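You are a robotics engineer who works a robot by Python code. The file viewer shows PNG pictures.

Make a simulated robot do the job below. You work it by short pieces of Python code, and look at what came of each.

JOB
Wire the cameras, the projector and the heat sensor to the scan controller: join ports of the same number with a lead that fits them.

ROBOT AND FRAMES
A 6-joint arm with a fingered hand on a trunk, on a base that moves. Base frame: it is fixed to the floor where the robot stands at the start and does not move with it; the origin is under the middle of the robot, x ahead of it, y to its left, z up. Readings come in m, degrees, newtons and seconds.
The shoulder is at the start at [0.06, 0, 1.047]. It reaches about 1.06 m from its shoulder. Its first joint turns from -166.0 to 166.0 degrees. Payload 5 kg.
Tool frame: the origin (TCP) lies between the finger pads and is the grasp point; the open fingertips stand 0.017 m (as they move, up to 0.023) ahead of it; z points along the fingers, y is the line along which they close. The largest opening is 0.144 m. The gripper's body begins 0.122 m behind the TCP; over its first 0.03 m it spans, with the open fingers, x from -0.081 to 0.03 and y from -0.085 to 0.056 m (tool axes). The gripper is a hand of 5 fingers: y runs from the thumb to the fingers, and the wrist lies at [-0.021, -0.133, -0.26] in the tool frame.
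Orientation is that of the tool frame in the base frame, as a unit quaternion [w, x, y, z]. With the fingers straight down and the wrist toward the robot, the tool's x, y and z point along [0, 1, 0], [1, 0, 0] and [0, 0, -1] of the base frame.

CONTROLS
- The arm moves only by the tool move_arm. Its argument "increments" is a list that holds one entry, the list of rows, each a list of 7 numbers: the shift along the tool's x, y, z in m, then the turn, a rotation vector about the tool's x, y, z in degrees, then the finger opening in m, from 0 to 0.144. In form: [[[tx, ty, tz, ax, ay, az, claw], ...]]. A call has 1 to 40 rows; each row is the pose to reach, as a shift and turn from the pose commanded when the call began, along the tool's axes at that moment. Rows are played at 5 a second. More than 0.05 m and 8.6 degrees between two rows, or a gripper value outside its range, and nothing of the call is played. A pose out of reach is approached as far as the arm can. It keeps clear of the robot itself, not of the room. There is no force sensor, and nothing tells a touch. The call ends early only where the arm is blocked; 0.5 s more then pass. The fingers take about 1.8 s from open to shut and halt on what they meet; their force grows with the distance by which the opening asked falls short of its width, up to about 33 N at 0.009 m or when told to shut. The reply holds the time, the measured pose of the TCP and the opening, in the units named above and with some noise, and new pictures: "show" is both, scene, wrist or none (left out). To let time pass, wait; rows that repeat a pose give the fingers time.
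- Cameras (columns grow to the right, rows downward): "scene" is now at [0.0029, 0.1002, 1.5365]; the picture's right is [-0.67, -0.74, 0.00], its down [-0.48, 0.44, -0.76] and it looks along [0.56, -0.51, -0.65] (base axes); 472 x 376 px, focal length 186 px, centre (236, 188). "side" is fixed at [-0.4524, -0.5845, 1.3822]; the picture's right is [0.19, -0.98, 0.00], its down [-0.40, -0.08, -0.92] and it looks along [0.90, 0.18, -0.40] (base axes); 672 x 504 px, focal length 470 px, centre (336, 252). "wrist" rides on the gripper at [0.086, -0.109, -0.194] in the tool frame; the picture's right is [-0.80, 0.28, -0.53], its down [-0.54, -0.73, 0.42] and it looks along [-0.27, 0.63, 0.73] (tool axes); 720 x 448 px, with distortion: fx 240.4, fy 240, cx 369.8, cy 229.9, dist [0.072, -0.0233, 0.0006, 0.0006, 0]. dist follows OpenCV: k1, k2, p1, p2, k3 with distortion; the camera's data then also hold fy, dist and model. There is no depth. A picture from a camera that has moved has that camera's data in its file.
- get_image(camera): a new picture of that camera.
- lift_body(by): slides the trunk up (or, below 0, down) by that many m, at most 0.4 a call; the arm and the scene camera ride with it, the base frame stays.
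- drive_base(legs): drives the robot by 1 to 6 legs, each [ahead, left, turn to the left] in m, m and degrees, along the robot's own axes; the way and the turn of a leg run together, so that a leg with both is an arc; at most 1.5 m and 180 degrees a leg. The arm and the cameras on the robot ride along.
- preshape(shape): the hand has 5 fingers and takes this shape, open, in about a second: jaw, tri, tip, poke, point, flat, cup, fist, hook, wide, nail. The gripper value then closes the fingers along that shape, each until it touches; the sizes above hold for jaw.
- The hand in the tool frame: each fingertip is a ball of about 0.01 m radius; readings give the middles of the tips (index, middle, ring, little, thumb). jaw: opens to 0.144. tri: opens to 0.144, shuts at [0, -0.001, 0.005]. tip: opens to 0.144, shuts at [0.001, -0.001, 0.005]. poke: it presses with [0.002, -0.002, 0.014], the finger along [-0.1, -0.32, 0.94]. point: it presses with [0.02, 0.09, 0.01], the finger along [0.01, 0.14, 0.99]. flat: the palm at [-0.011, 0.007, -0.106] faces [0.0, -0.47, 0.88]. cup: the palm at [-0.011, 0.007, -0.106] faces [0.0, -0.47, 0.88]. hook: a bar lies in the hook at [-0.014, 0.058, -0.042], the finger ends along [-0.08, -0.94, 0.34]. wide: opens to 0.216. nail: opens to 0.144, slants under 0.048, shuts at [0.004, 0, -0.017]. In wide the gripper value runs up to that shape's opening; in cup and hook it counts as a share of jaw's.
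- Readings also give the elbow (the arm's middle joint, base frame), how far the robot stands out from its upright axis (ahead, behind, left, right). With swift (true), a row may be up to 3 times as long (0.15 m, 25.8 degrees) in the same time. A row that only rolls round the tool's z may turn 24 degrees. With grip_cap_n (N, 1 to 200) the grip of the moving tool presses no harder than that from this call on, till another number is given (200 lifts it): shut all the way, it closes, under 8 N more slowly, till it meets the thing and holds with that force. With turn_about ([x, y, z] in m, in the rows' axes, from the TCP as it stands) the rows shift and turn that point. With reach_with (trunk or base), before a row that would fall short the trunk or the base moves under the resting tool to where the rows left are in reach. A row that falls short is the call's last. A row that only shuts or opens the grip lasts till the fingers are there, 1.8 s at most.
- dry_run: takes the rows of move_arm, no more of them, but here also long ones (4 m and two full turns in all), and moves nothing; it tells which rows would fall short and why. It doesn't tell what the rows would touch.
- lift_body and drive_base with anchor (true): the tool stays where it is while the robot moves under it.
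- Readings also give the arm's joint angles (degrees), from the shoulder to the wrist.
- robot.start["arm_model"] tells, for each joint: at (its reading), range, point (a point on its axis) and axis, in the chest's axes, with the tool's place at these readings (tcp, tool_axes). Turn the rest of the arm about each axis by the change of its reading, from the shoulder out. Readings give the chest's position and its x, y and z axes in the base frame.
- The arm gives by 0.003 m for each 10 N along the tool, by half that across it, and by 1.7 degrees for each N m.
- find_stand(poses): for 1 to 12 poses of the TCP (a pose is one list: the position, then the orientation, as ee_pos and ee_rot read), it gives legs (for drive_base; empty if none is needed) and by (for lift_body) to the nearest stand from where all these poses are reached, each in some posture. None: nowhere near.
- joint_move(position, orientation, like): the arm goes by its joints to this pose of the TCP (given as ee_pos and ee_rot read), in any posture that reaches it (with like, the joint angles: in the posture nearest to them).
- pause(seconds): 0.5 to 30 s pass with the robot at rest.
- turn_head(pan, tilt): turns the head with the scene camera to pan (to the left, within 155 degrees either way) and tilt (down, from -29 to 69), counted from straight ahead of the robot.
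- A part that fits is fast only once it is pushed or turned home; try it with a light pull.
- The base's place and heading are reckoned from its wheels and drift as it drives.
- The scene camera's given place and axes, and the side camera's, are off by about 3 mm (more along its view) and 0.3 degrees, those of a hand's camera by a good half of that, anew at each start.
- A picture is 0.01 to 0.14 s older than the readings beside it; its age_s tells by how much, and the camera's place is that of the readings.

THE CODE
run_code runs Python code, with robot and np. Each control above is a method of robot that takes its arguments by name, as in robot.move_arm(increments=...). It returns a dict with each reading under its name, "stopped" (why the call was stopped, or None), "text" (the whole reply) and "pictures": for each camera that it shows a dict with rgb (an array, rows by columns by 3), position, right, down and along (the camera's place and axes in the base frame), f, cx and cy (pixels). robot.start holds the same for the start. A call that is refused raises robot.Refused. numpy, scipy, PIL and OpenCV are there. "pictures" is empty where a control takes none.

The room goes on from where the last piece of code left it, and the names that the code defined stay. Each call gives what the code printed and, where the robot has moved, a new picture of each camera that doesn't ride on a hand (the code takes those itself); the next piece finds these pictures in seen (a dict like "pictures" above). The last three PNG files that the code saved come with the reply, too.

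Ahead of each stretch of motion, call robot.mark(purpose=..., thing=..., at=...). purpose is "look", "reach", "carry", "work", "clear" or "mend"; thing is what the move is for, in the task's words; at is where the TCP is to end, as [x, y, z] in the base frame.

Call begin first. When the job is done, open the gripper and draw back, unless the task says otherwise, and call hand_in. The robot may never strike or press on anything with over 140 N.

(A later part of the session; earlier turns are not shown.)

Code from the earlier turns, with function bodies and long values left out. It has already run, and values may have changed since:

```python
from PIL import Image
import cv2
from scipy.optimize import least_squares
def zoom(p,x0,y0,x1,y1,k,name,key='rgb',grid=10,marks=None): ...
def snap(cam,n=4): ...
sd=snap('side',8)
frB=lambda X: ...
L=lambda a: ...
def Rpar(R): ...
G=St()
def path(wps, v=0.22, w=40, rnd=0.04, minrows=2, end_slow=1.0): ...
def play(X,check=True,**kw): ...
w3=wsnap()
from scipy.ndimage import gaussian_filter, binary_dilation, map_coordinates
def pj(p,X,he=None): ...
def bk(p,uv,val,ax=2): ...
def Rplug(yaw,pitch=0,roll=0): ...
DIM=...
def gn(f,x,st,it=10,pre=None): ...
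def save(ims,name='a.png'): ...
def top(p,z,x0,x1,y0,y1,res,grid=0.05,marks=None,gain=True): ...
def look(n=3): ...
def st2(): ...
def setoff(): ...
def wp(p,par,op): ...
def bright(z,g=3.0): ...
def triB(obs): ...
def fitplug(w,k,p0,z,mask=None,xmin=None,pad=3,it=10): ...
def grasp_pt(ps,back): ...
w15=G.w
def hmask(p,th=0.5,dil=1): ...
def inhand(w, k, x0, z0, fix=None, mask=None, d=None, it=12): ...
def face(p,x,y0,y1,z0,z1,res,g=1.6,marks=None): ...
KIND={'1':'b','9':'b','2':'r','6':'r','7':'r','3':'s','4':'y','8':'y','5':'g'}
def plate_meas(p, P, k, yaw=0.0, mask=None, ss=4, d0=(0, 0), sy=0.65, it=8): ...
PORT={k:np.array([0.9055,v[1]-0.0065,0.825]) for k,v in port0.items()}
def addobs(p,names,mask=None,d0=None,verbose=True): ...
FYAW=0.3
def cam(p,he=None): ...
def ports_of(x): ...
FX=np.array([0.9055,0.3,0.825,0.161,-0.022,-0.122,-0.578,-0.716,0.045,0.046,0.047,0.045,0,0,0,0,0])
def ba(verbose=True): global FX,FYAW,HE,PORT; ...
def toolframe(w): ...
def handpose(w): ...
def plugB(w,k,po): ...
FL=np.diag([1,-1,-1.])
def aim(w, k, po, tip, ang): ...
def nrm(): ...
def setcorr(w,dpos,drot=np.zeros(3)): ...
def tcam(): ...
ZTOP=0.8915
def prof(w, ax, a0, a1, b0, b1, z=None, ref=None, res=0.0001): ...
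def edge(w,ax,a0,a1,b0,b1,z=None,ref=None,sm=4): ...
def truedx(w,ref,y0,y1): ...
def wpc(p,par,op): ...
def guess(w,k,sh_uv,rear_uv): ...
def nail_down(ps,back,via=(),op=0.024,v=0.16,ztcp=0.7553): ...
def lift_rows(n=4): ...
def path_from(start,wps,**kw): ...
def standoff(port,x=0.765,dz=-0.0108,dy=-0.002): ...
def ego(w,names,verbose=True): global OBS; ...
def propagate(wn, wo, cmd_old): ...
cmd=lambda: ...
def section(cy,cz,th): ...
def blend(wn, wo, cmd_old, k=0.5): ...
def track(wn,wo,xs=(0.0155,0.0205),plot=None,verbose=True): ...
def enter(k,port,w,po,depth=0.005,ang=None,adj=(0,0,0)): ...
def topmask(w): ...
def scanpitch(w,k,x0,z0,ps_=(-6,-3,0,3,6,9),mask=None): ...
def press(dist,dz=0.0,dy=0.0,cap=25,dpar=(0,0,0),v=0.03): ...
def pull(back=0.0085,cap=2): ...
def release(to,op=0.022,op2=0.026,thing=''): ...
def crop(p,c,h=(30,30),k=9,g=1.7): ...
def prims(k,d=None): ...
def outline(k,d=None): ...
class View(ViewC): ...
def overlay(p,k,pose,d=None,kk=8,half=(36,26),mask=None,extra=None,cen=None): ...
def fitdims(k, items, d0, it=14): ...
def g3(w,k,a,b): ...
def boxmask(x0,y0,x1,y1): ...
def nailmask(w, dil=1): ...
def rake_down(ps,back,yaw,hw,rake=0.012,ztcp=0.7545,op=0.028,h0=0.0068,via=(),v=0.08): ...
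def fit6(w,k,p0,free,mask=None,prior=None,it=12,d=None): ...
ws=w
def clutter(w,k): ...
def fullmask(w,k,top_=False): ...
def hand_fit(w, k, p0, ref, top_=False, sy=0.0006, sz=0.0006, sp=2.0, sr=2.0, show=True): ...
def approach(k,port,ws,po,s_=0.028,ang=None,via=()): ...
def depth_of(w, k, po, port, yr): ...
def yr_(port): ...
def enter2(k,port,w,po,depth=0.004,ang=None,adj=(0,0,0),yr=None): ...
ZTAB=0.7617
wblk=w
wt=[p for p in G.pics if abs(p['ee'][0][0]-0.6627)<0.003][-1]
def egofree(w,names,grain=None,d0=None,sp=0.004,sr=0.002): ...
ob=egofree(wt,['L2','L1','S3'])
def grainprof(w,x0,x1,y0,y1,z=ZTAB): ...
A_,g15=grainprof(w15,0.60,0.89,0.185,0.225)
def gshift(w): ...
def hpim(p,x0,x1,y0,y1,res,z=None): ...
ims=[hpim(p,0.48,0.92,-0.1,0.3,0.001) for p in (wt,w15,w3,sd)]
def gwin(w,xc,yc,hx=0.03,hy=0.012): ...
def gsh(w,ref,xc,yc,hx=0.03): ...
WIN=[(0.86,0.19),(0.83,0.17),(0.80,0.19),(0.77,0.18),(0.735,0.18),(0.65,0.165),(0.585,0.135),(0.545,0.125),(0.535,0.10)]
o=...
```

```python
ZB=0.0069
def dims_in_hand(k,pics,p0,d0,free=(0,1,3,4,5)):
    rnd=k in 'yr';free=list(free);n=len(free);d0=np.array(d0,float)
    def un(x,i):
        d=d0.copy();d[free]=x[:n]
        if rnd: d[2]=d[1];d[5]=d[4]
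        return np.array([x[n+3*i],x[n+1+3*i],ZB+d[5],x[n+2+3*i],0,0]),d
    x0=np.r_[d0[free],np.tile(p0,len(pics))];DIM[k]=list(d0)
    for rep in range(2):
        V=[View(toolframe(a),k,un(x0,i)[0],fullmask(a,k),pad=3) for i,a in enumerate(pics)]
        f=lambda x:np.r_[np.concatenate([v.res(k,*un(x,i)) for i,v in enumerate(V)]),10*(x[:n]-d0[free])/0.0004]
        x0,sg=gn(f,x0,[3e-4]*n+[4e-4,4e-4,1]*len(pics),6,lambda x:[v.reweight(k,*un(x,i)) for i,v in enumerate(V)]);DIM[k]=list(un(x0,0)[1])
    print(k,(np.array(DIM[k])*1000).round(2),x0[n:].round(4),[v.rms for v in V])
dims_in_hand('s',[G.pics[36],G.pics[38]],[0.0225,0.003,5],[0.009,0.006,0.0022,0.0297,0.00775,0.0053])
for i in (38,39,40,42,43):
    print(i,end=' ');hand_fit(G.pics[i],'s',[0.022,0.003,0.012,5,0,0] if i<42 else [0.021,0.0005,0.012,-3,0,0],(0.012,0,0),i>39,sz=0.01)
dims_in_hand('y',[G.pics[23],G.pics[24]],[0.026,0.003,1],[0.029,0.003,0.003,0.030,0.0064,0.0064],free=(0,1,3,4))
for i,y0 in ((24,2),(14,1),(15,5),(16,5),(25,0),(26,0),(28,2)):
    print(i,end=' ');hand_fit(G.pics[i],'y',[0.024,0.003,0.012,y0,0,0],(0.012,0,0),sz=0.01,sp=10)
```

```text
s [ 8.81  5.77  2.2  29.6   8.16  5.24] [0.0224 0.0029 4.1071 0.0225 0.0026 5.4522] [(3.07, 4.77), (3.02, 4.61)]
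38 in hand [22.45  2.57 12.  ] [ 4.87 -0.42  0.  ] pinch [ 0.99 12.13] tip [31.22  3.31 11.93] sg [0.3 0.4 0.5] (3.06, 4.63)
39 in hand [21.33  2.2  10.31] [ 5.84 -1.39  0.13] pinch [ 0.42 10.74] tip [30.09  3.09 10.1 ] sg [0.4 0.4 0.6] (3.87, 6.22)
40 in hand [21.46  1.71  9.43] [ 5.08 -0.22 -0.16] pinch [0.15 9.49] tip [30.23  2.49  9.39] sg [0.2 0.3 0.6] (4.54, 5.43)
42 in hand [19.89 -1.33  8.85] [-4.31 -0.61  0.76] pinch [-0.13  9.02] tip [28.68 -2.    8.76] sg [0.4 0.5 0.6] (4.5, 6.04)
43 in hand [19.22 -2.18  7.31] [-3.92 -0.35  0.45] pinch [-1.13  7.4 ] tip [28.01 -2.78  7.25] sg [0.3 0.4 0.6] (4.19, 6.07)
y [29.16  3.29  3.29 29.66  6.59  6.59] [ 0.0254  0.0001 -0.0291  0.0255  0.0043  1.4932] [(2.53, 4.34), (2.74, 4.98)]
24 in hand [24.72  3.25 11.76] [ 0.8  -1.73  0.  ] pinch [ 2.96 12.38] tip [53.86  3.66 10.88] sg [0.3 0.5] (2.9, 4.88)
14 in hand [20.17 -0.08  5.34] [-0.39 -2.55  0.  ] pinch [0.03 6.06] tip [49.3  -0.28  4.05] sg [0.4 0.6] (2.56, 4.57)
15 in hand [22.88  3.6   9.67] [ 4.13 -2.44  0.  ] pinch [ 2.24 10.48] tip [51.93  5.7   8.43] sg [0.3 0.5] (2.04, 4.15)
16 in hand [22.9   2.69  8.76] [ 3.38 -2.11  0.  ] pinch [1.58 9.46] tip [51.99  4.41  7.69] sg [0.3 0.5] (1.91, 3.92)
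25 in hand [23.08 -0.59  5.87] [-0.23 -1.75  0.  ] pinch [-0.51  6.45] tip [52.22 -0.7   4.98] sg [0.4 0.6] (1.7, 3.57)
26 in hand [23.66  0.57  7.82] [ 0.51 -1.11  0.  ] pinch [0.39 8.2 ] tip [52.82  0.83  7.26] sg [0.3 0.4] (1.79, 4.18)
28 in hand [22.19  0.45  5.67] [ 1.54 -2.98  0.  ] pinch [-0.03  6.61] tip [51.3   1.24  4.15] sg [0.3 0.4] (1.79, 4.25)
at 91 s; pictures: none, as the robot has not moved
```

```python
def depth_of(w,k,po,port,yr):
    e=edge(w,0,0.893,0.925,*yr);cx=cam(w)[0][0]-FX[0];tn=cx/(cam(w)[0][2]-ZTOP);r_=0.003
    exp_=FX[0]+r_*(1+tn-np.sqrt(1+tn*tn))+0.002
    return round(float(plugB(w,k,po)[0][0]+exp_-e-PORT[port][0])*1000,2),round(float(exp_-e)*1000,2)
def tipcircles(w):
    q=toolframe(w);Y=w['rgb'].astype(np.float32).max(2);out=[]
    for c,r0,angs in ((pj(q,w['tips'][0]*[1,-1,-1]),9.8,np.radians(np.arange(35,200,5))),(pj(q,w['tips'][1]*[1,-1,-1]),11.7,np.radians(np.arange(190,355,5)))):
        c=c.copy()
        for it in range(4):
            rr=np.arange(-3,3.01,0.1)+r0;P=c+rr[None,:,None]*np.stack([np.cos(angs),np.sin(angs)],1)[:,None,:]
            pr=cv2.remap(Y,P[...,0].astype(np.float32),P[...,1].astype(np.float32),cv2.INTER_CUBIC);g=gaussian_filter(pr,(0,4),order=(0,1),mode='nearest');pts=[];wt_=[]
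            for i in range(len(angs)):
                gi=np.maximum(g[i],0)*np.exp(-((rr-r0)/(2.5 if it<2 else 1.5))**2/2);j=np.argmax(gi);gi=np.maximum(g[i]-0.6*g[i,j],0)*(np.abs(rr-rr[j])<1.2)
                if g[i,j]>0.25 and gi.sum()>0: pts.append(c+(gi@rr/gi.sum())*np.array([np.cos(angs[i]),np.sin(angs[i])]));wt_.append(min(1,g[i,j]/0.8))
            pts=np.array(pts);wt_=np.array(wt_);c=least_squares(lambda c:wt_*(np.linalg.norm(pts-c,axis=1)-r0),c,loss='soft_l1',f_scale=0.3).x
        out.append(c)
    return np.array(out)
def urel(w,po):
    # sideways offset (m) of the plug's axis from the middle between the fingertips, seen along the camera's rays
    q=toolframe(w);cc=tipcircles(w);t=np.array([bk(q,cc[0],0.0163),bk(q,cc[1],0.0178)]);mid=t.mean(0)
    ax=Rplug(*po[3:])[:,0];c=po[:3]-ax*(po[0]-mid[0])/ax[0];co=cam(q)[0]
    zc=co[2]+(c[2]-co[2])*(mid[1]-co[1])/(c[1]-co[1])
    return zc,t
robot.mark(purpose='mend',thing='grey plug into controller port 3',at=L(frB(G.cp-0.026*nrm())))
c_old=cmd();play(path([[*(G.cp-0.026*nrm()+[0,-0.001,-0.0015]),*G.cpar,0]],v=0.06));look(6);st2();w=G.w
blend(w,wblk,c_old);track(w,ws)
for i in (36,38,39,40,42,43,w['i']):
    a=G.pics[i];p_=hand_fit(a,'s',[0.022,0.003,0.011,5,0,0] if i<42 else [0.021,0.0005,0.011,-3,0,0],(0.011,0,0),i>39,sz=0.0002,sp=1);zc,t=urel(a,p_);print('   ',i,'z if centred',round(zc*1000,2),(t[:,:2].ravel()*1000).round(2))
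o1=G.ov
for i,y0 in ((13,2),(24,2),(14,1),(15,5),(16,5),(25,0),(26,0),(28,2)):
    a=G.pics[i];p_=hand_fit(a,'y',[0.024,0.003,0.012,y0,0,0],(0.012,0,0),i==13,sz=0.0002,sp=1);zc,t=urel(a,p_);print('   ',i,'z if centred',round(zc*1000,2),(t[:,:2].ravel()*1000).round(2))
cc=tipcircles(w);z=bright(zoom(w,335,240,400,310,8,None),2.4)
for c,r0 in zip(cc,(9.8,11.7)): cv2.circle(z,tuple(((c-[335,240]+.5)*8).astype(int)),int(r0*8),(255,0,255),1)
save([o1,z[:448]])
```

```text
t 91.9 tcp [ 0.8562 -0.216   0.8099] [ 3.4  -0.21 -0.78] dev mm [ 1.  -0.1 -2.4] [ 0.08 -0.01  0.04] open 0.0091 tips [  5.2  13.5 -16.4   3.6 -18.4 -18.7]
cmd-vs-read mm [-1.58 -1.29  0.64] [-0.08 -0.04 -0.17]
track n 27 dy,dz mm [0.7  0.15] roll -0.09 last [0.01 0.   0.01] tip sig mm [0.28 0.17] rms deg 0.063 angles [19. 65.]
in hand [22.    2.32 10.96] [ 4.32 -0.12  0.2 ] pinch [ 0.96 10.99] tip [30.79  2.99 10.94] sg [0.3 0.3 0.6] (3.05, 4.77)
    36 z if centred 10.45 [  3.69 -15.72   3.61  16.96]
in hand [22.09  1.88 10.93] [ 5.13 -0.25 -0.01] pinch [ 0.26 11.01] tip [30.86  2.67 10.89] sg [0.3 0.3 0.5] (2.97, 4.7)
    38 z if centred 10.95 [  4.04 -16.42   3.38  16.81]
in hand [21.76  2.64 10.85] [ 6.22 -0.45 -0.15] pinch [ 0.7  10.99] tip [30.52  3.59 10.78] sg [0.3 0.3 0.6] (4.0, 5.63)
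    39 z if centred 10.53 [  4.79 -16.05   3.38  16.93]
in hand [22.03  2.68 10.97] [5.19 0.03 0.33] pinch [ 1.04 10.96] tip [30.81  3.48 10.97] sg [0.2 0.3 0.6] (4.78, 5.55)
    40 z if centred 10.07 [  3.49 -16.01   3.77  16.99]
in hand [20.76  0.05 10.98] [-3.93 -0.01  0.64] pinch [ 1.2  10.98] tip [29.55 -0.56 10.97] sg [0.3 0.3 0.7] (4.71, 5.98)
    42 z if centred 10.5 [  3.08 -16.     4.83  17.85]
in hand [20.83  0.05 11.01] [-3.76  0.16  0.73] pinch [ 1.16 10.96] tip [29.62 -0.52 11.03] sg [0.3 0.3 0.7] (4.49, 6.1)
    43 z if centred 10.66 [  3.16 -15.96   4.76  17.94]
in hand [20.79  0.24 10.93] [-3.26 -0.08  0.45] pinch [ 1.2  10.95] tip [29.59 -0.26 10.92] sg [0.3 0.3 0.7] (4.73, 6.28)
    45 z if centred 10.52 [  3.18 -15.97   4.86  17.85]
in hand [23.45  3.76 12.01] [3.38 0.02 0.  ] pinch [ 2.61 12.  ] tip [52.56  5.48 12.01] sg [0.8 0.4] (4.29, 8.55)
    13 z if centred 10.96 [  4.39 -11.93   2.63  15.89]
in hand [24.89  3.41 11.96] [ 1.71 -0.14  0.  ] pinch [ 2.78 12.01] tip [54.04  4.27 11.88] sg [0.2 0.2] (2.87, 4.88)
    24 z if centred 11.01 [  4.21 -12.21   2.4   16.58]
in hand [22.52  3.68 11.93] [ 0.49 -0.18  0.  ] pinch [ 3.53 11.99] tip [51.68  3.93 11.84] sg [0.2 0.3] (2.73, 4.73)
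    14 z if centred 9.47 [  4.22 -11.34   2.69  15.49]
in hand [23.63  4.98 11.92] [ 5.16 -0.19  0.  ] pinch [ 3.2  11.98] tip [52.67  7.6  11.82] sg [0.2 0.2] (2.25, 4.19)
    15 z if centred 9.01 [  5.77 -10.87   3.51  13.97]
in hand [23.94  4.57 11.97] [ 4.47 -0.02  0.  ] pinch [ 3.02 11.98] tip [53.01  6.84 11.96] sg [0.2 0.2] (2.19, 3.95)
    16 z if centred 9.25 [  5.75 -10.95   3.9   13.96]
in hand [25.13  2.92 11.9 ] [ 0.34 -0.25  0.  ] pinch [ 2.79 11.99] tip [54.29  3.1  11.77] sg [0.2 0.2] (1.91, 3.64)
    25 z if centred 9.04 [  5.52 -12.15   2.93  14.33]
in hand [25.05  2.93 11.88] [ 0.9  -0.28  0.  ] pinch [ 2.6  11.98] tip [54.2   3.39 11.74] sg [0.2 0.2] (2.12, 4.27)
    26 z if centred 9.84 [  3.5  -11.62   3.12  14.3 ]
in hand [24.28  3.83 11.86] [ 2.47 -0.33  0.  ] pinch [ 2.96 11.98] tip [53.41  5.09 11.7 ] sg [0.2 0.2] (2.24, 4.51)
    28 z if centred 9.65 [  3.7  -11.07   2.38  14.21]
at 92 s; pictures: scene, side, a.png
```

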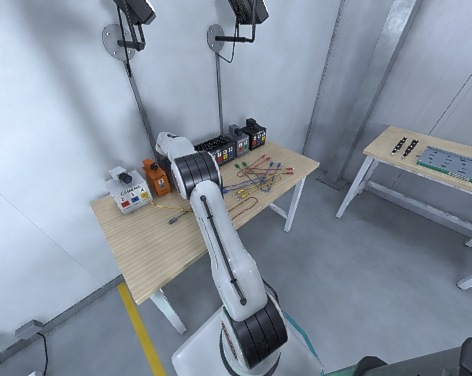

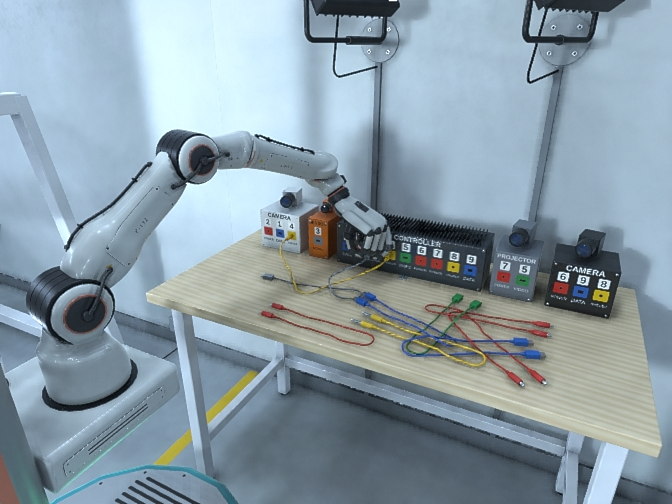

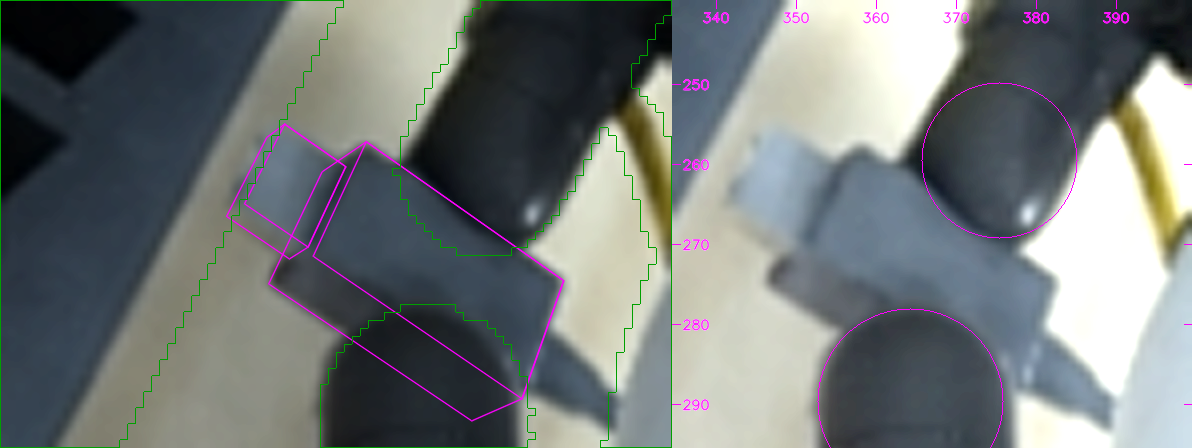

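```python
def xs_(port): return [(0.006,0.012),(0.0155,0.0205)] if port[0]!='C' else (0.0155,0.0205)
def step(k,port,w,po,depth,ang=None,adj=(0,0,0),yr=None,v=0.03,lead=0.0):
    # move so that the tip is at the given depth on the port's axis, then measure where it is
    yr=yr_(port) if yr is None else yr;d0,dx=depth_of(w,k,po,port,yr);c_old=cmd()
    tgt=aim(w,k,po,PORT[port]+(depth-dx/1000)*nrm()+adj,[FYAW,0,0] if ang is None else ang)
    print('step',((tgt-cmd())[:3]*1000).round(1),(tgt-cmd())[3:].round(2))
    wps=[[*tgt,G.copen]]
    if lead: m=tgt.copy();m[:3]-=lead*nrm();wps=[[*m,G.copen]]+wps
    play(path(wps,v=v,w=15,rnd=0.002));look(4);st2();wn=G.w;blend(wn,w,c_old);track(wn,ws,xs=xs_(port))
    t,a=plugB(wn,k,po);print('>> tip off mm',((t-PORT[port])[1:]*1000).round(2),a.round(2),'depth',depth_of(wn,k,po,port,yr)[0],'wanted',depth*1000)
    return wn
po=hand_fit(w,'s',[0.021,0.0005,0.0116,-3.4,0,0],(0.0116,0,0),True,sz=0.0001,sp=1)
robot.mark(purpose='work',thing='grey plug into controller port 3',at=L(frB(PORT['C3']-[0.021,0.0,0.0116])))
wp_=w;w=step('s','C3',w,po,-0.003)
save([overlay(toolframe(a),'s',po,cen=(368,275),half=(36,28)) for a in (wp_,w)])
```

```text
in hand [20.98  0.49 11.57] [-3.6  -0.07  1.08] pinch [ 1.55 11.59] tip [29.78 -0.07 11.56] sg [0.3 0.3 0.7] (4.62, 6.53)
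step [17.1 -1.8 -1.1] [ 0.59  0.19 -0.14]
t 93.4 tcp [ 0.8744 -0.2182  0.8096] [ 3.71  0.28 -0.97] dev mm [ 2.1 -0.6 -1.5] [-0.2   0.28 -0.  ] open 0.0094 tips [  5.2  13.5 -16.4   3.6 -18.4 -18.7]
cmd-vs-read mm [-0.23  0.65 -0.54] [-0.13  0.27  0.25]
track n 25 dy,dz mm [-0.46  0.19] roll -0.005 last [-0. -0. -0.] tip sig mm [0.23 0.16] rms deg 0.059 angles [19. 65.]
>> tip off mm [-0.79  0.72] [ 0.23  0.15 -0.02] depth -2.98 wanted -3.0
at 93 s; pictures: scene, side, a.png
```

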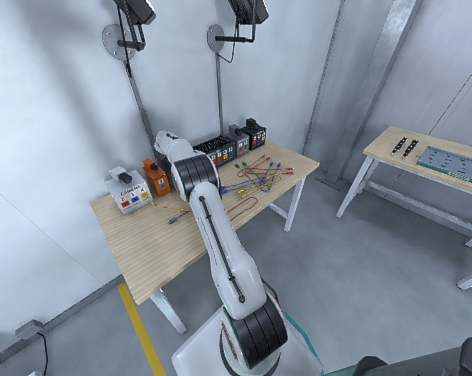

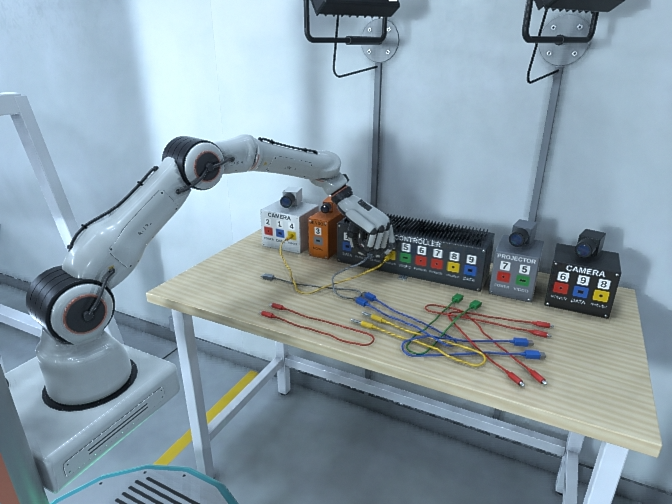

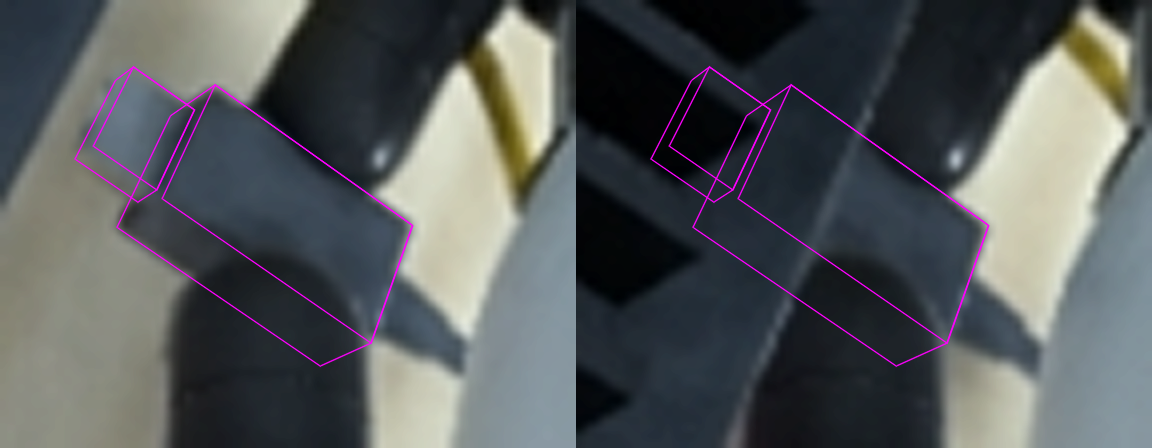

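```python
wp_=w;w=step('s','C3',w,po,0.003,lead=0.005,v=0.01)
save([overlay(toolframe(a),'s',po,cen=(368,275),half=(36,28)) for a in (wp_,w)])
```

```text
step [ 5.9  0.7 -0.6] [ 0.14 -0.15  0.03]
t 94.8 tcp [ 0.877  -0.2168  0.809 ] [ 3.8  -0.   -0.92] dev mm [-1.2  0.1 -1.6] [-0.25  0.15  0.02] open 0.0094 tips [  5.2  13.5 -16.4   2.7 -18.  -17.3]
cmd-vs-read mm [ 2.95 -0.77  0.46] [-0.17 -0.01  0.16]
track n 26 dy,dz mm [ 0.14 -0.36] roll -0.003 last [ 0.01  0.   -0.  ] tip sig mm [0.24 0.17] rms deg 0.046 angles [19. 65.]
>> tip off mm [ 0.49 -0.41] [ 0.34 -0.07  0.  ] depth 0.9 wanted 3.0
at 95 s; pictures: scene, side, a.png
```

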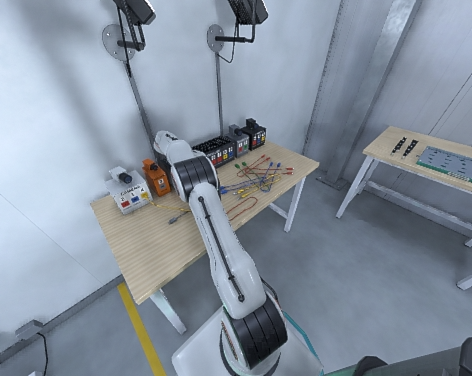

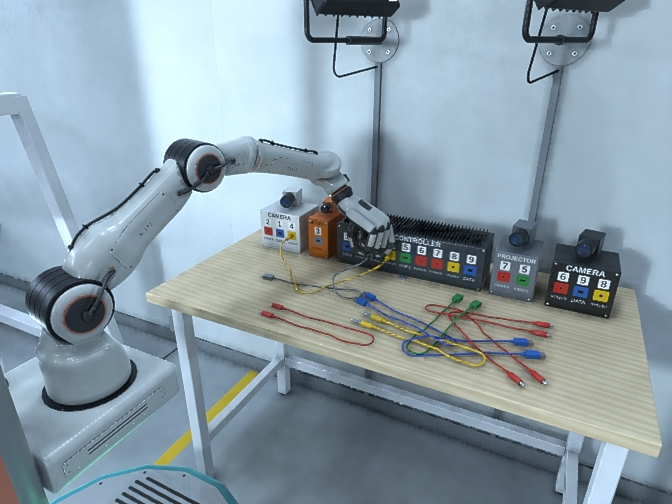

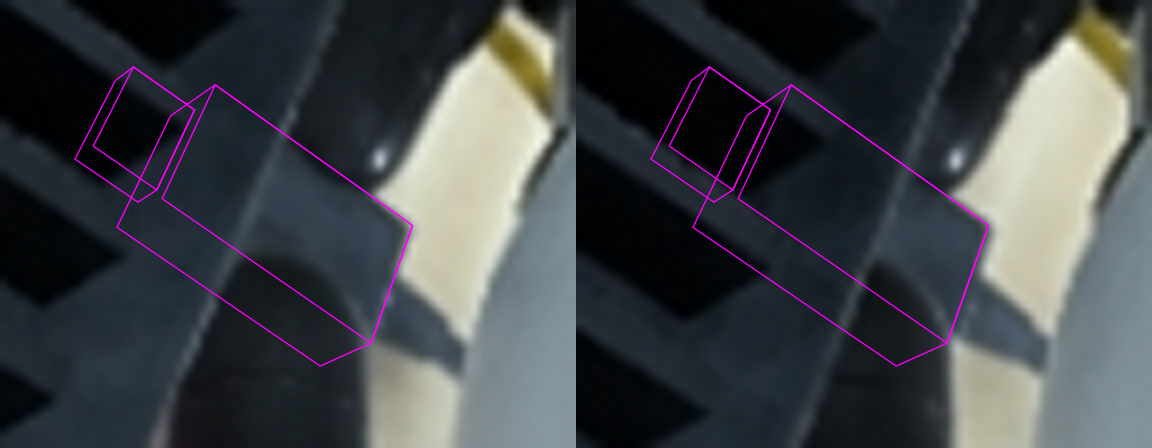

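```python
def nudge(k,port,po,d,n=3,yr=None):
    w0_=G.w;c_old=cmd();yr=yr_(port) if yr is None else yr;D=Rplug(FYAW)@(np.array(d)/1000)
    play([np.r_[G.cp+D*i/n,G.cpar,G.copen] for i in range(1,n+1)]);wn=look(3);blend(wn,w0_,c_old) if False else None
    o,R=handpose(w0_);wn['corr']=w0_['corr'].copy();track(wn,ws,xs=xs_(port),verbose=False)
    t,a=plugB(wn,k,po);dd=depth_of(wn,k,po,port,yr)[0]
    print(d,'>> tip off',((t-PORT[port])[1:]*1000).round(2),'depth',dd,'dev',((G.mp-G.cp)*1000).round(1),'thumb x',G.tips[1,0])
    return wn,dd
robot.mark(purpose='work',thing='grey plug into controller port 3',at=L(frB(PORT['C3']-[0.021,0.0,0.0116])))
ov=[]
for d in ([-0.6,0.1,1.0],[0,0.4,0.9],[0,0.4,0.9]):
    w,dd=nudge('s','C3',po,d);ov.append(overlay(toolframe(w),'s',po,cen=(375,278),half=(26,24)))
    if dd>1.7: break
save(ov)
```

```text
[-0.6, 0.1, 1.0] >> tip off [ 0.59 -0.12] depth 0.7 dev [-0.8  0.  -2.4] thumb x 0.0048
[0, 0.4, 0.9] >> tip off [0.35 0.03] depth 0.74 dev [-0.4 -0.7 -3.5] thumb x 0.0035
[0, 0.4, 0.9] >> tip off [0.81 0.6 ] depth 0.81 dev [-0.5 -0.5 -2.7] thumb x 0.0042
at 97 s; pictures: scene, side, a.png
```

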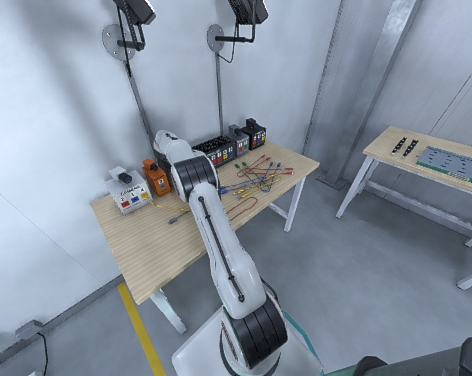

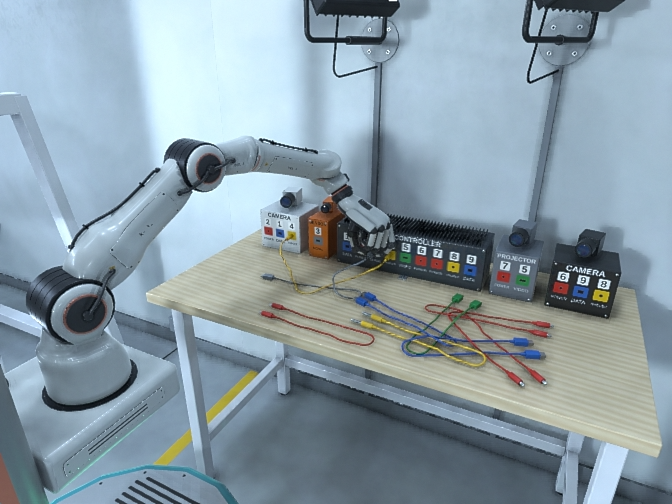

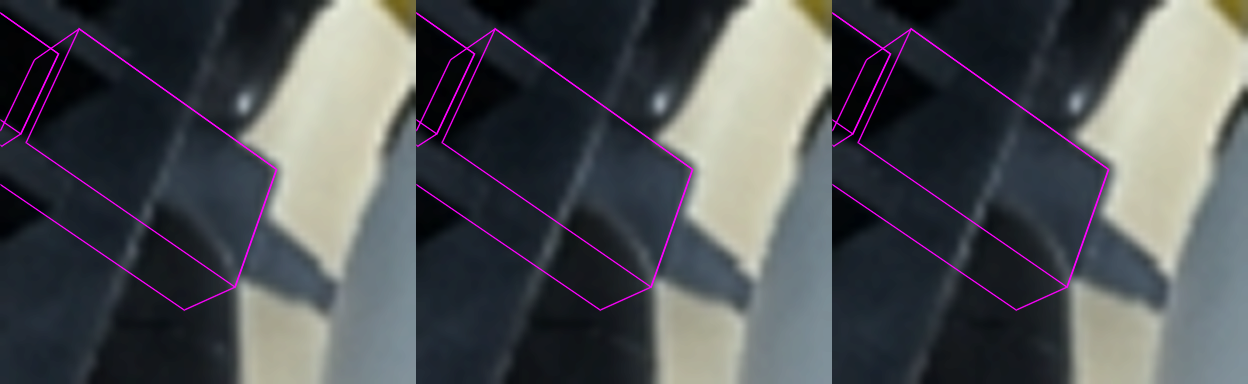

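```python
for i in (40,41,44,46,47,50):
    a=G.pics[i];r_=[gsh(a,ws,xc,yc,0.018) for xc,yc in ((0.80,-0.34),(0.80,-0.38),(0.77,-0.39),(0.83,-0.12),(0.82,-0.10))]
    print(i,'edge dx',depth_of(a,'s',po,'C3',yr_('C3'))[1],'grain dx',[(round(-s_*1000,2),round(float(c),2)) for s_,c in r_])
Image.fromarray(np.hstack([top(p,ZTAB,0.72,0.92,-0.45,-0.05,0.0005) for p in (ws,w)])).save('a.png')
sdx=snap('side',8);save([bright(zoom(sdx,350,235,400,272,16,None),2.0)],'b.png')
```

```text
40 edge dx 0.82 grain dx [(np.float64(-4.82), 0.64), (np.float64(3.86), 0.69), (np.float64(-1.76), 0.58), (np.float64(-0.57), 1.0), (np.float64(-0.13), 0.97)]
41 edge dx -0.67 grain dx [(np.float64(3.15), 0.36), (np.float64(1.58), 0.55), (np.float64(-0.02), 0.06), (np.float64(-5.93), 0.5), (np.float64(-4.19), 0.61)]
44 edge dx -1.02 grain dx [(np.float64(-7.05), 0.62), (np.float64(-3.39), 0.81), (np.float64(1.96), 0.76), (np.float64(-2.59), 0.43), (np.float64(-1.59), 0.98)]
46 edge dx 0.55 grain dx [(np.float64(-4.61), 0.69), (np.float64(-1.55), 0.78), (np.float64(2.55), 0.72), (np.float64(-0.23), 0.9), (np.float64(nan), nan)]
47 edge dx 0.13 grain dx [(np.float64(-9.31), 0.48), (np.float64(-5.41), 0.85), (np.float64(-0.73), 0.73), (np.float64(-0.35), 0.48), (np.float64(nan), nan)]
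50 edge dx -0.13 grain dx [(np.float64(-9.06), 0.49), (np.float64(-5.5), 0.81), (np.float64(-1.02), 0.74), (np.float64(-0.44), 0.55), (np.float64(nan), nan)]
at 97 s; pictures: a.png, b.png
```

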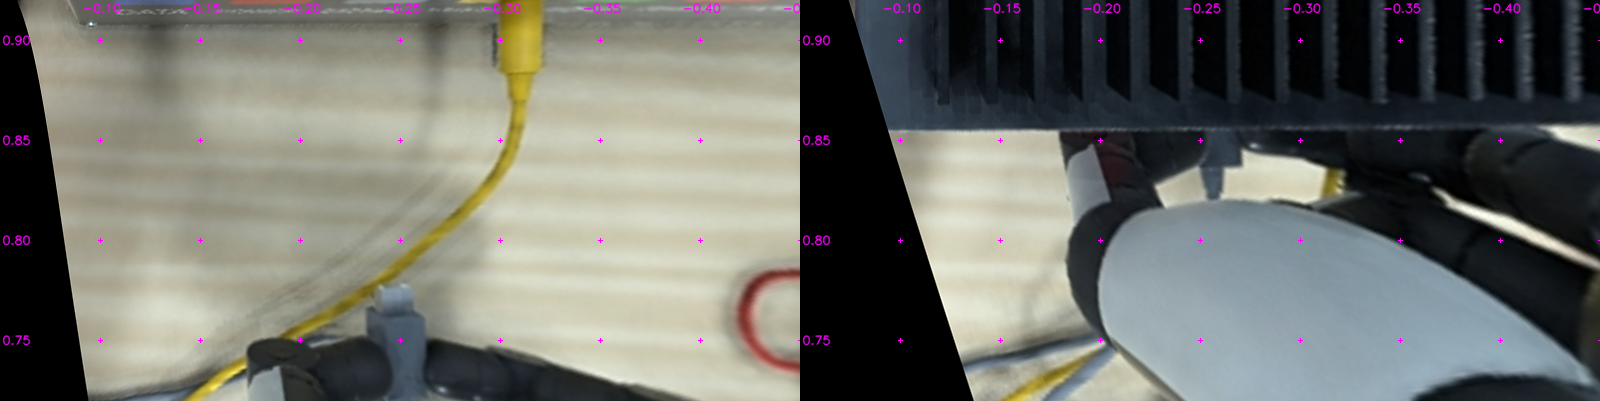

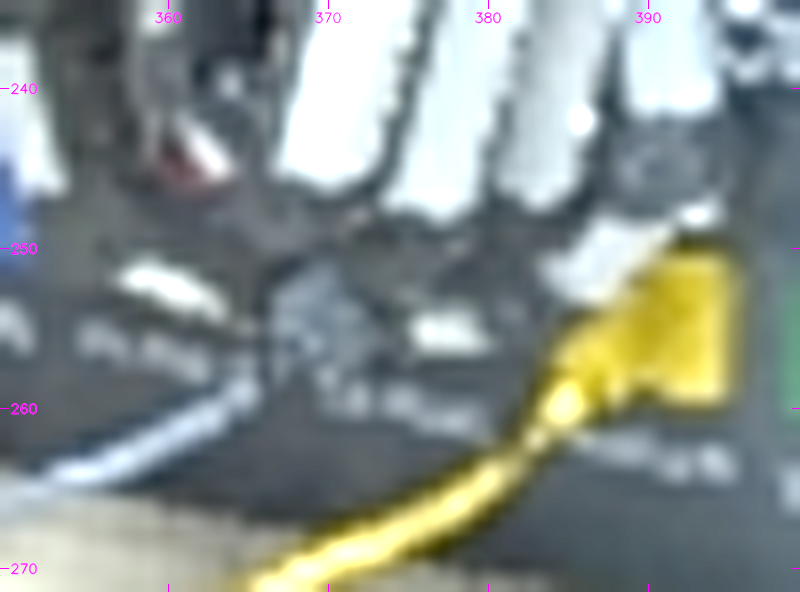

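```python
sdx=snap('side',16);sdx['corr']=sd['corr']
def plugpose(w,k,po):
    t,a=plugB(w,k,po);return np.r_[t-DIM[k][0]*Rplug(*a)[:,0],a]
pB=plugpose(w,'s',po);pB[0]=PORT['C3'][0]-0.0092;print(pB)
def ovs(p,items,cen,half,kk,g=2.0):
    x0,y0=int(cen[0]-half[0]),int(cen[1]-half[1]);z=np.ascontiguousarray(bright(zoom(p,x0,y0,x0+2*half[0],y0+2*half[1],kk,None,grid=0),g));z0=z.copy()
    for k,pose in items:
        R=Rplug(*pose[3:]);P=lambda o:((pj(p,o@R.T+pose[:3])-[x0,y0]+.5)*kk*16).astype(np.int32);o=outline(k)[0]
        cv2.polylines(z,[cv2.convexHull(P(o))],True,(255,0,255),1,cv2.LINE_AA,4);cv2.polylines(z,[cv2.convexHull(P(o[o[:,0]<-0.01]))],True,(255,0,0),1,cv2.LINE_AA,4)
        cv2.polylines(z,[P(np.array([[-0.03,0,0],[-0.045,0,0]]))],False,(0,255,255),1,cv2.LINE_AA,4)
    return [z0,z]
save(ovs(sdx,[('s',pB),('y',np.r_[PORT['C4'],FYAW,0,0])],(378,256),(18,12),24))
for k in ('C5','C6','L1','S3'): print(k,plate_meas(sdx,PORT[k],KIND[k[1]],FYAW)[1].round(2))
```

```text
[ 0.8984 -0.2154  0.8219  0.4117 -0.1952  0.1504]
C5 [ 0.04 -0.03]
C6 [ 0.03 -0.01]
L1 [0.03 0.05]
S3 [ 0.05 -0.02]
at 97 s; pictures: a.png
```

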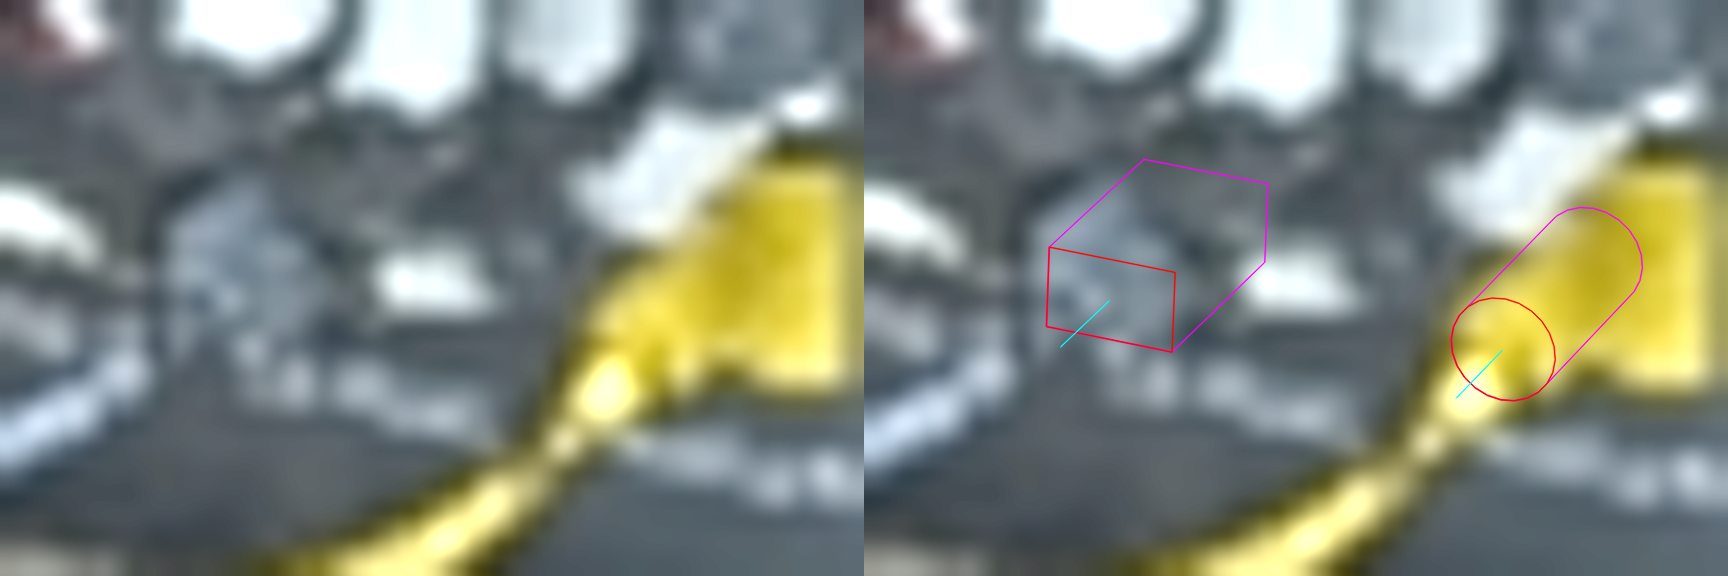

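```python
DIM['y']=[0.029,0.0031,0.0031,0.0297,0.0064,0.0064];ov=[]
def facemask(w,m=0.004):
    U,V=np.meshgrid(np.arange(720),np.arange(448));P=bk(w,np.stack([U,V],-1),PORT['C4'][2]);return (P[...,0]>FX[0]-np.tan(np.radians(FYAW))*P[...,1]-m)
for i in (39,40,42,43,45):
    a=G.pics[i];mk=nailmask(a)|facemask(a)|(topmask(a) if i>39 else False)
    p0=np.r_[PORT['C4'],FYAW,0,0];pf,sg,rm=fit6(a,'y',p0,[0,1],mk);print(i,((pf-p0)[:2]*1000).round(2),rm)
    if i in (39,40,45): ov.append(overlay(a,'y',p0,mask=mk,half=(34,26),cen=pj(a,PORT['C4']-[0.022,0,0])))
save(ov)
```

```text
39 [-0.02  0.4 ] (3.32, 4.26)
40 [1.04 0.73] (2.32, 2.85)
42 [1.03 0.57] (2.34, 3.43)
43 [0.89 0.02] (2.12, 4.59)
45 [ 1.28 -0.08] (2.27, 4.79)
at 97 s; pictures: a.png
```

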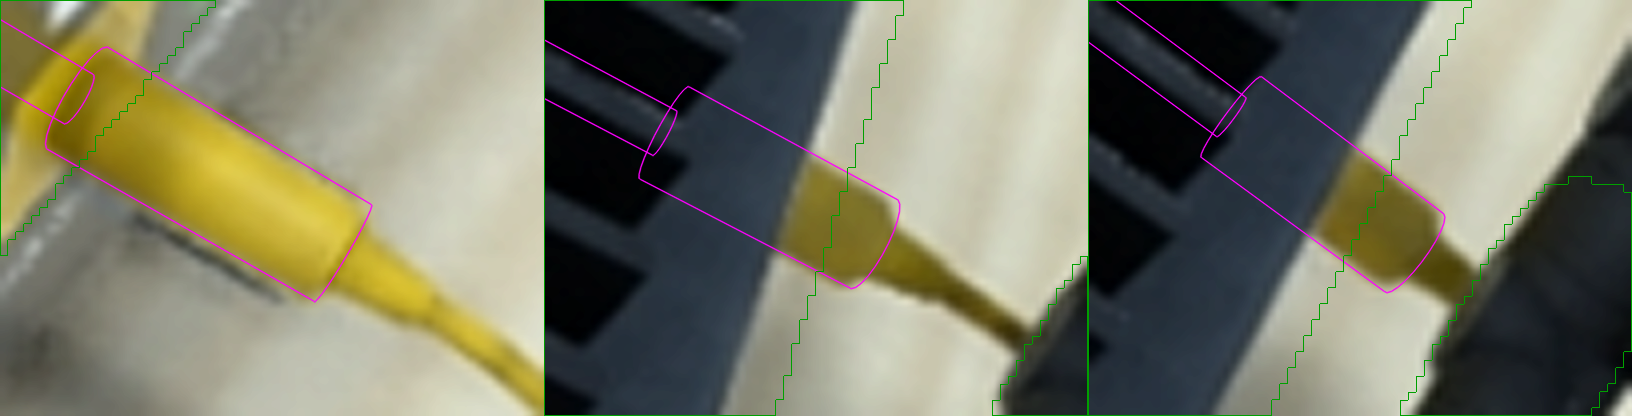

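```python
TAPS=[]
def rearfit(w,k,po):
    q=toolframe(w);mk=fullmask(w,k,True);ax0=Rplug(*po[3:])[:,0]
    pr=lambda p:14*np.array([(p[3]-po[3])/3.0])
    pf,sg,rm=fit6(q,k,po,[0,1,3],mk,pr);return pf
def tap(k,port,po,dy,dz,first_back=0.0045,depth=0.0022):
    w0_=G.w;c_old=cmd();yr=yr_(port)
    play([np.r_[G.cp-nrm()*first_back*a,G.cpar,G.copen] for a in (0.6,1)]);w1_=look(3);w1_['corr']=w0_['corr'].copy();track(w1_,ws,xs=xs_(port),verbose=False)
    wn=step(k,port,w1_,po,-0.002,adj=np.array([0,dy,dz])/1000,v=0.01)
    t0_=(plugB(wn,k,po)[0]-PORT[port])[1:]*1000;pf=rearfit(wn,k,po);print('rear pose change',((pf-po)[:2]*1000).round(2),(pf-po)[3].round(1))
    return wn
robot.mark(purpose='mend',thing='grey plug into controller port 3',at=L(frB(PORT['C3']-[0.021,0.0,0.0116])))
w=tap('s','C3',po,-0.5,-1.0)
save([overlay(toolframe(a),'s',po,cen=(368,275),half=(36,28)) for a in (G.pics[46],w)])
```

```text
step [ 0.  -2.4 -2.9] [-0.31  0.13 -0.06]
t 99.2 tcp [ 0.8744 -0.2166  0.8093] [ 4.08  0.05 -0.99] dev mm [ 1.3  1.9 -1.1] [0.34 0.08 0.02] open 0.0099 tips [  5.2  13.1 -16.3   4.2 -18.4 -18.3]
cmd-vs-read mm [ 1.78 -2.11 -0.84] [-0.1   0.04 -0.12]
track n 26 dy,dz mm [-0.61  0.57] roll -0.047 last [-0.01 -0.    0.01] tip sig mm [0.25 0.17] rms deg 0.055 angles [19. 65.]
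>> tip off mm [-0.1 -0.1] [ 0.5  -0.01 -0.07] depth -1.35 wanted -2.0
rear pose change [-0.01 -0.19] -0.4
at 99 s; pictures: scene, side, a.png
```

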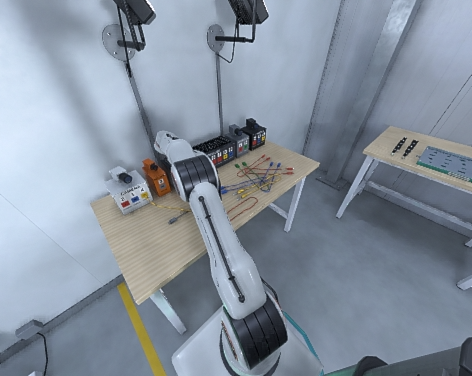

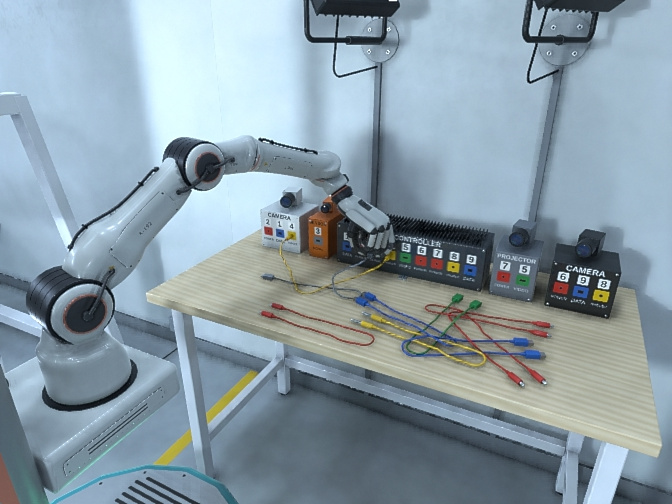

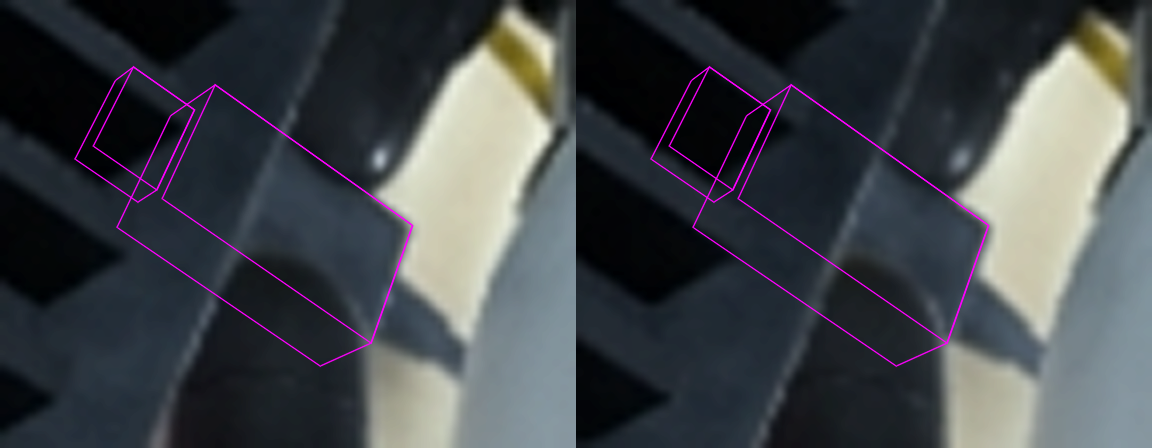

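```python
robot.mark(purpose='work',thing='grey plug into controller port 3',at=L(frB(PORT['C3']-[0.021,0.0,0.0116])))
w,dd=nudge('s','C3',po,[0,-0.4,-0.9],n=2)
w,dd=nudge('s','C3',po,[4.5,0,0],n=4)
print(((rearfit(w,'s',po)-po)[[0,1,3]]*[1000,1000,1]).round(2))
save([overlay(toolframe(w),'s',po,cen=(368,275),half=(36,28))])
```

```text
[0, -0.4, -0.9] >> tip off [ 0.09 -0.32] depth -1.67 dev [ 2.2  1.4 -1.1] thumb x 0.0042
[4.5, 0, 0] >> tip off [-0.57 -0.27] depth 0.1 dev [-0.3 -0.1 -0.4] thumb x 0.0042
[-0.3   0.21  0.38]
at 101 s; pictures: scene, side, a.png
```

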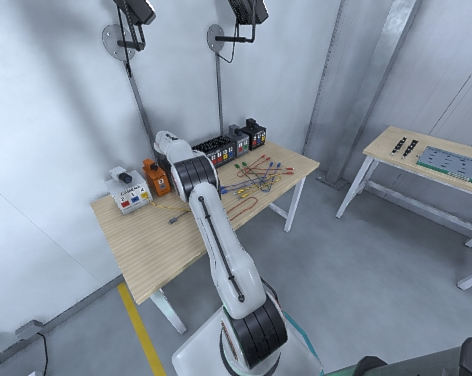

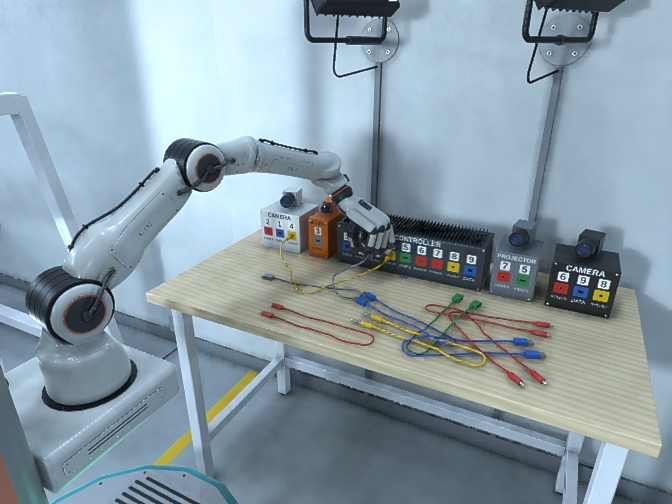

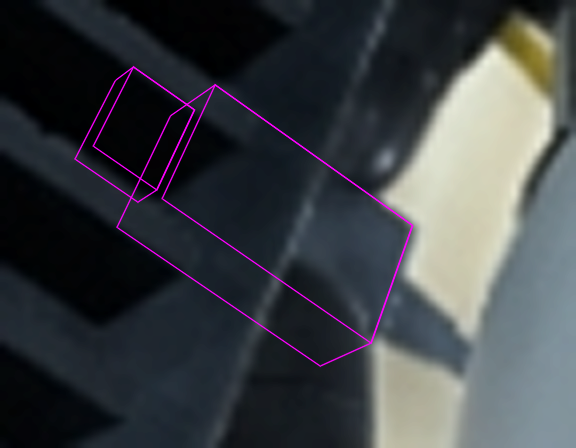

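```python
w,dd=nudge('s','C3',po,[2.5,0,-0.2],n=3)
print(((rearfit(w,'s',po)-po)[[0,1,3]]*[1000,1000,1]).round(2))
save([overlay(toolframe(w),'s',po,cen=(368,275),half=(36,28))])
```

```text
[2.5, 0, -0.2] >> tip off [-1.42  0.11] depth 1.95 dev [-2.7 -0.3  1. ] thumb x 0.0028
[-1.64 -0.05  1.11]
at 102 s; pictures: scene, side, a.png
```

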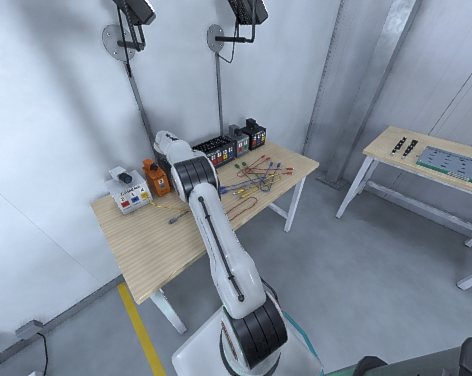

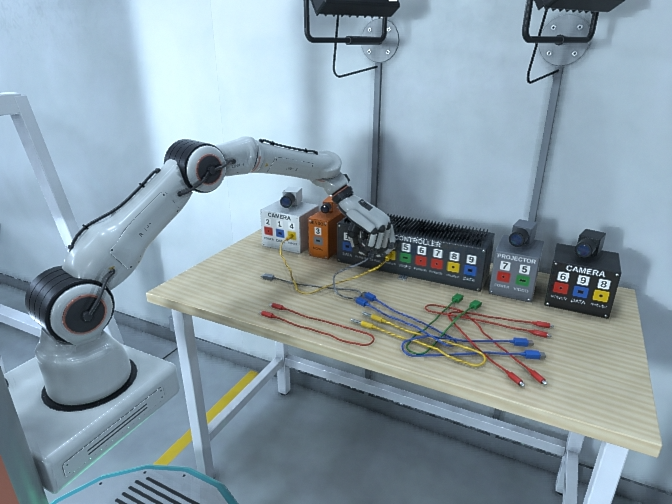

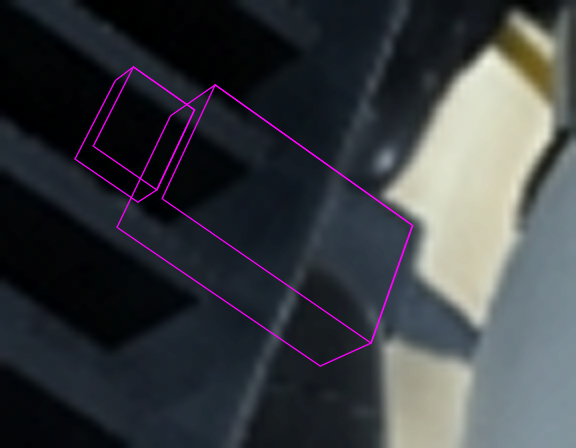

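```python
wcur=w
def unroll(a,po,g=2.4):
    # picture resampled along the plug's axis, on the level plane through its middle
    q=toolframe(a);R=Rplug(po[3]);xs=np.arange(0.014,-0.040,-0.0001);ys=np.arange(0.017,-0.017,-0.0001);XX,YY=np.meshgrid(xs,ys,indexing='ij')
    uv=pj(q,np.stack([XX,YY,0*XX],-1)@R.T+po[:3]).astype(np.float32);im=cv2.remap(a['rgb'],uv[...,0],uv[...,1],cv2.INTER_CUBIC)
    return bright(im,200/np.percentile(im,90))
ims=[];pos={}
for i,p0 in ((34,[0.0225,-0.005,0.0122,8,0,0]),(35,[0.0225,0.004,0.0122,7,0,0]),(38,[0.0225,0.003,0.0122,5,0,0]),(40,[0.022,0.003,0.0116,5,0,0]),(45,[0.021,0.0005,0.0116,-3.5,0,0])):
    a=G.pics[i];pf,sg,rm=fit6(toolframe(a),'s',p0,[0,1,3],fullmask(a,'s',i>39));pf2,sg,rm2=fit6(toolframe(a),'s',pf,[0,1,3,5],fullmask(a,'s',i>39));print(i,pf,rm,'roll',pf2[5].round(1),rm2);pos[i]=pf
    im=np.ascontiguousarray(unroll(a,pf));co=cam(toolframe(a))[0];c=Rplug(pf[3]).T@(co-pf[:3])
    for y,z in ((0.0078,-0.0053),(0.0078,0.0053),(-0.0078,0.0053)):
        yy=c[1]+(y-c[1])*c[2]/(c[2]-z);X=int((0.017-yy)/0.0001);cv2.line(im,(X,200),(X,230),(255,0,255),1)
    ims.append(im)
save(ims)
```

```text
34 [ 0.024  -0.0024  0.0122  8.0898  0.      0.    ] (3.81, 5.14) roll 0.9 (3.71, 5.08)
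35 [0.0221 0.0047 0.0122 7.0486 0.     0.    ] (2.59, 4.66) roll 1.6 (2.63, 4.72)
38 [0.0225 0.0027 0.0122 5.1312 0.     0.    ] (3.06, 4.57) roll 0.0 (3.02, 4.59)
40 [0.0223 0.003  0.0116 5.0487 0.     0.    ] (4.57, 5.58) roll 3.0 (4.64, 5.8)
45 [ 0.021   0.0005  0.0116 -3.5234  0.      0.    ] (4.63, 6.57) roll 7.2 (4.38, 6.53)
at 102 s; pictures: a.png
```

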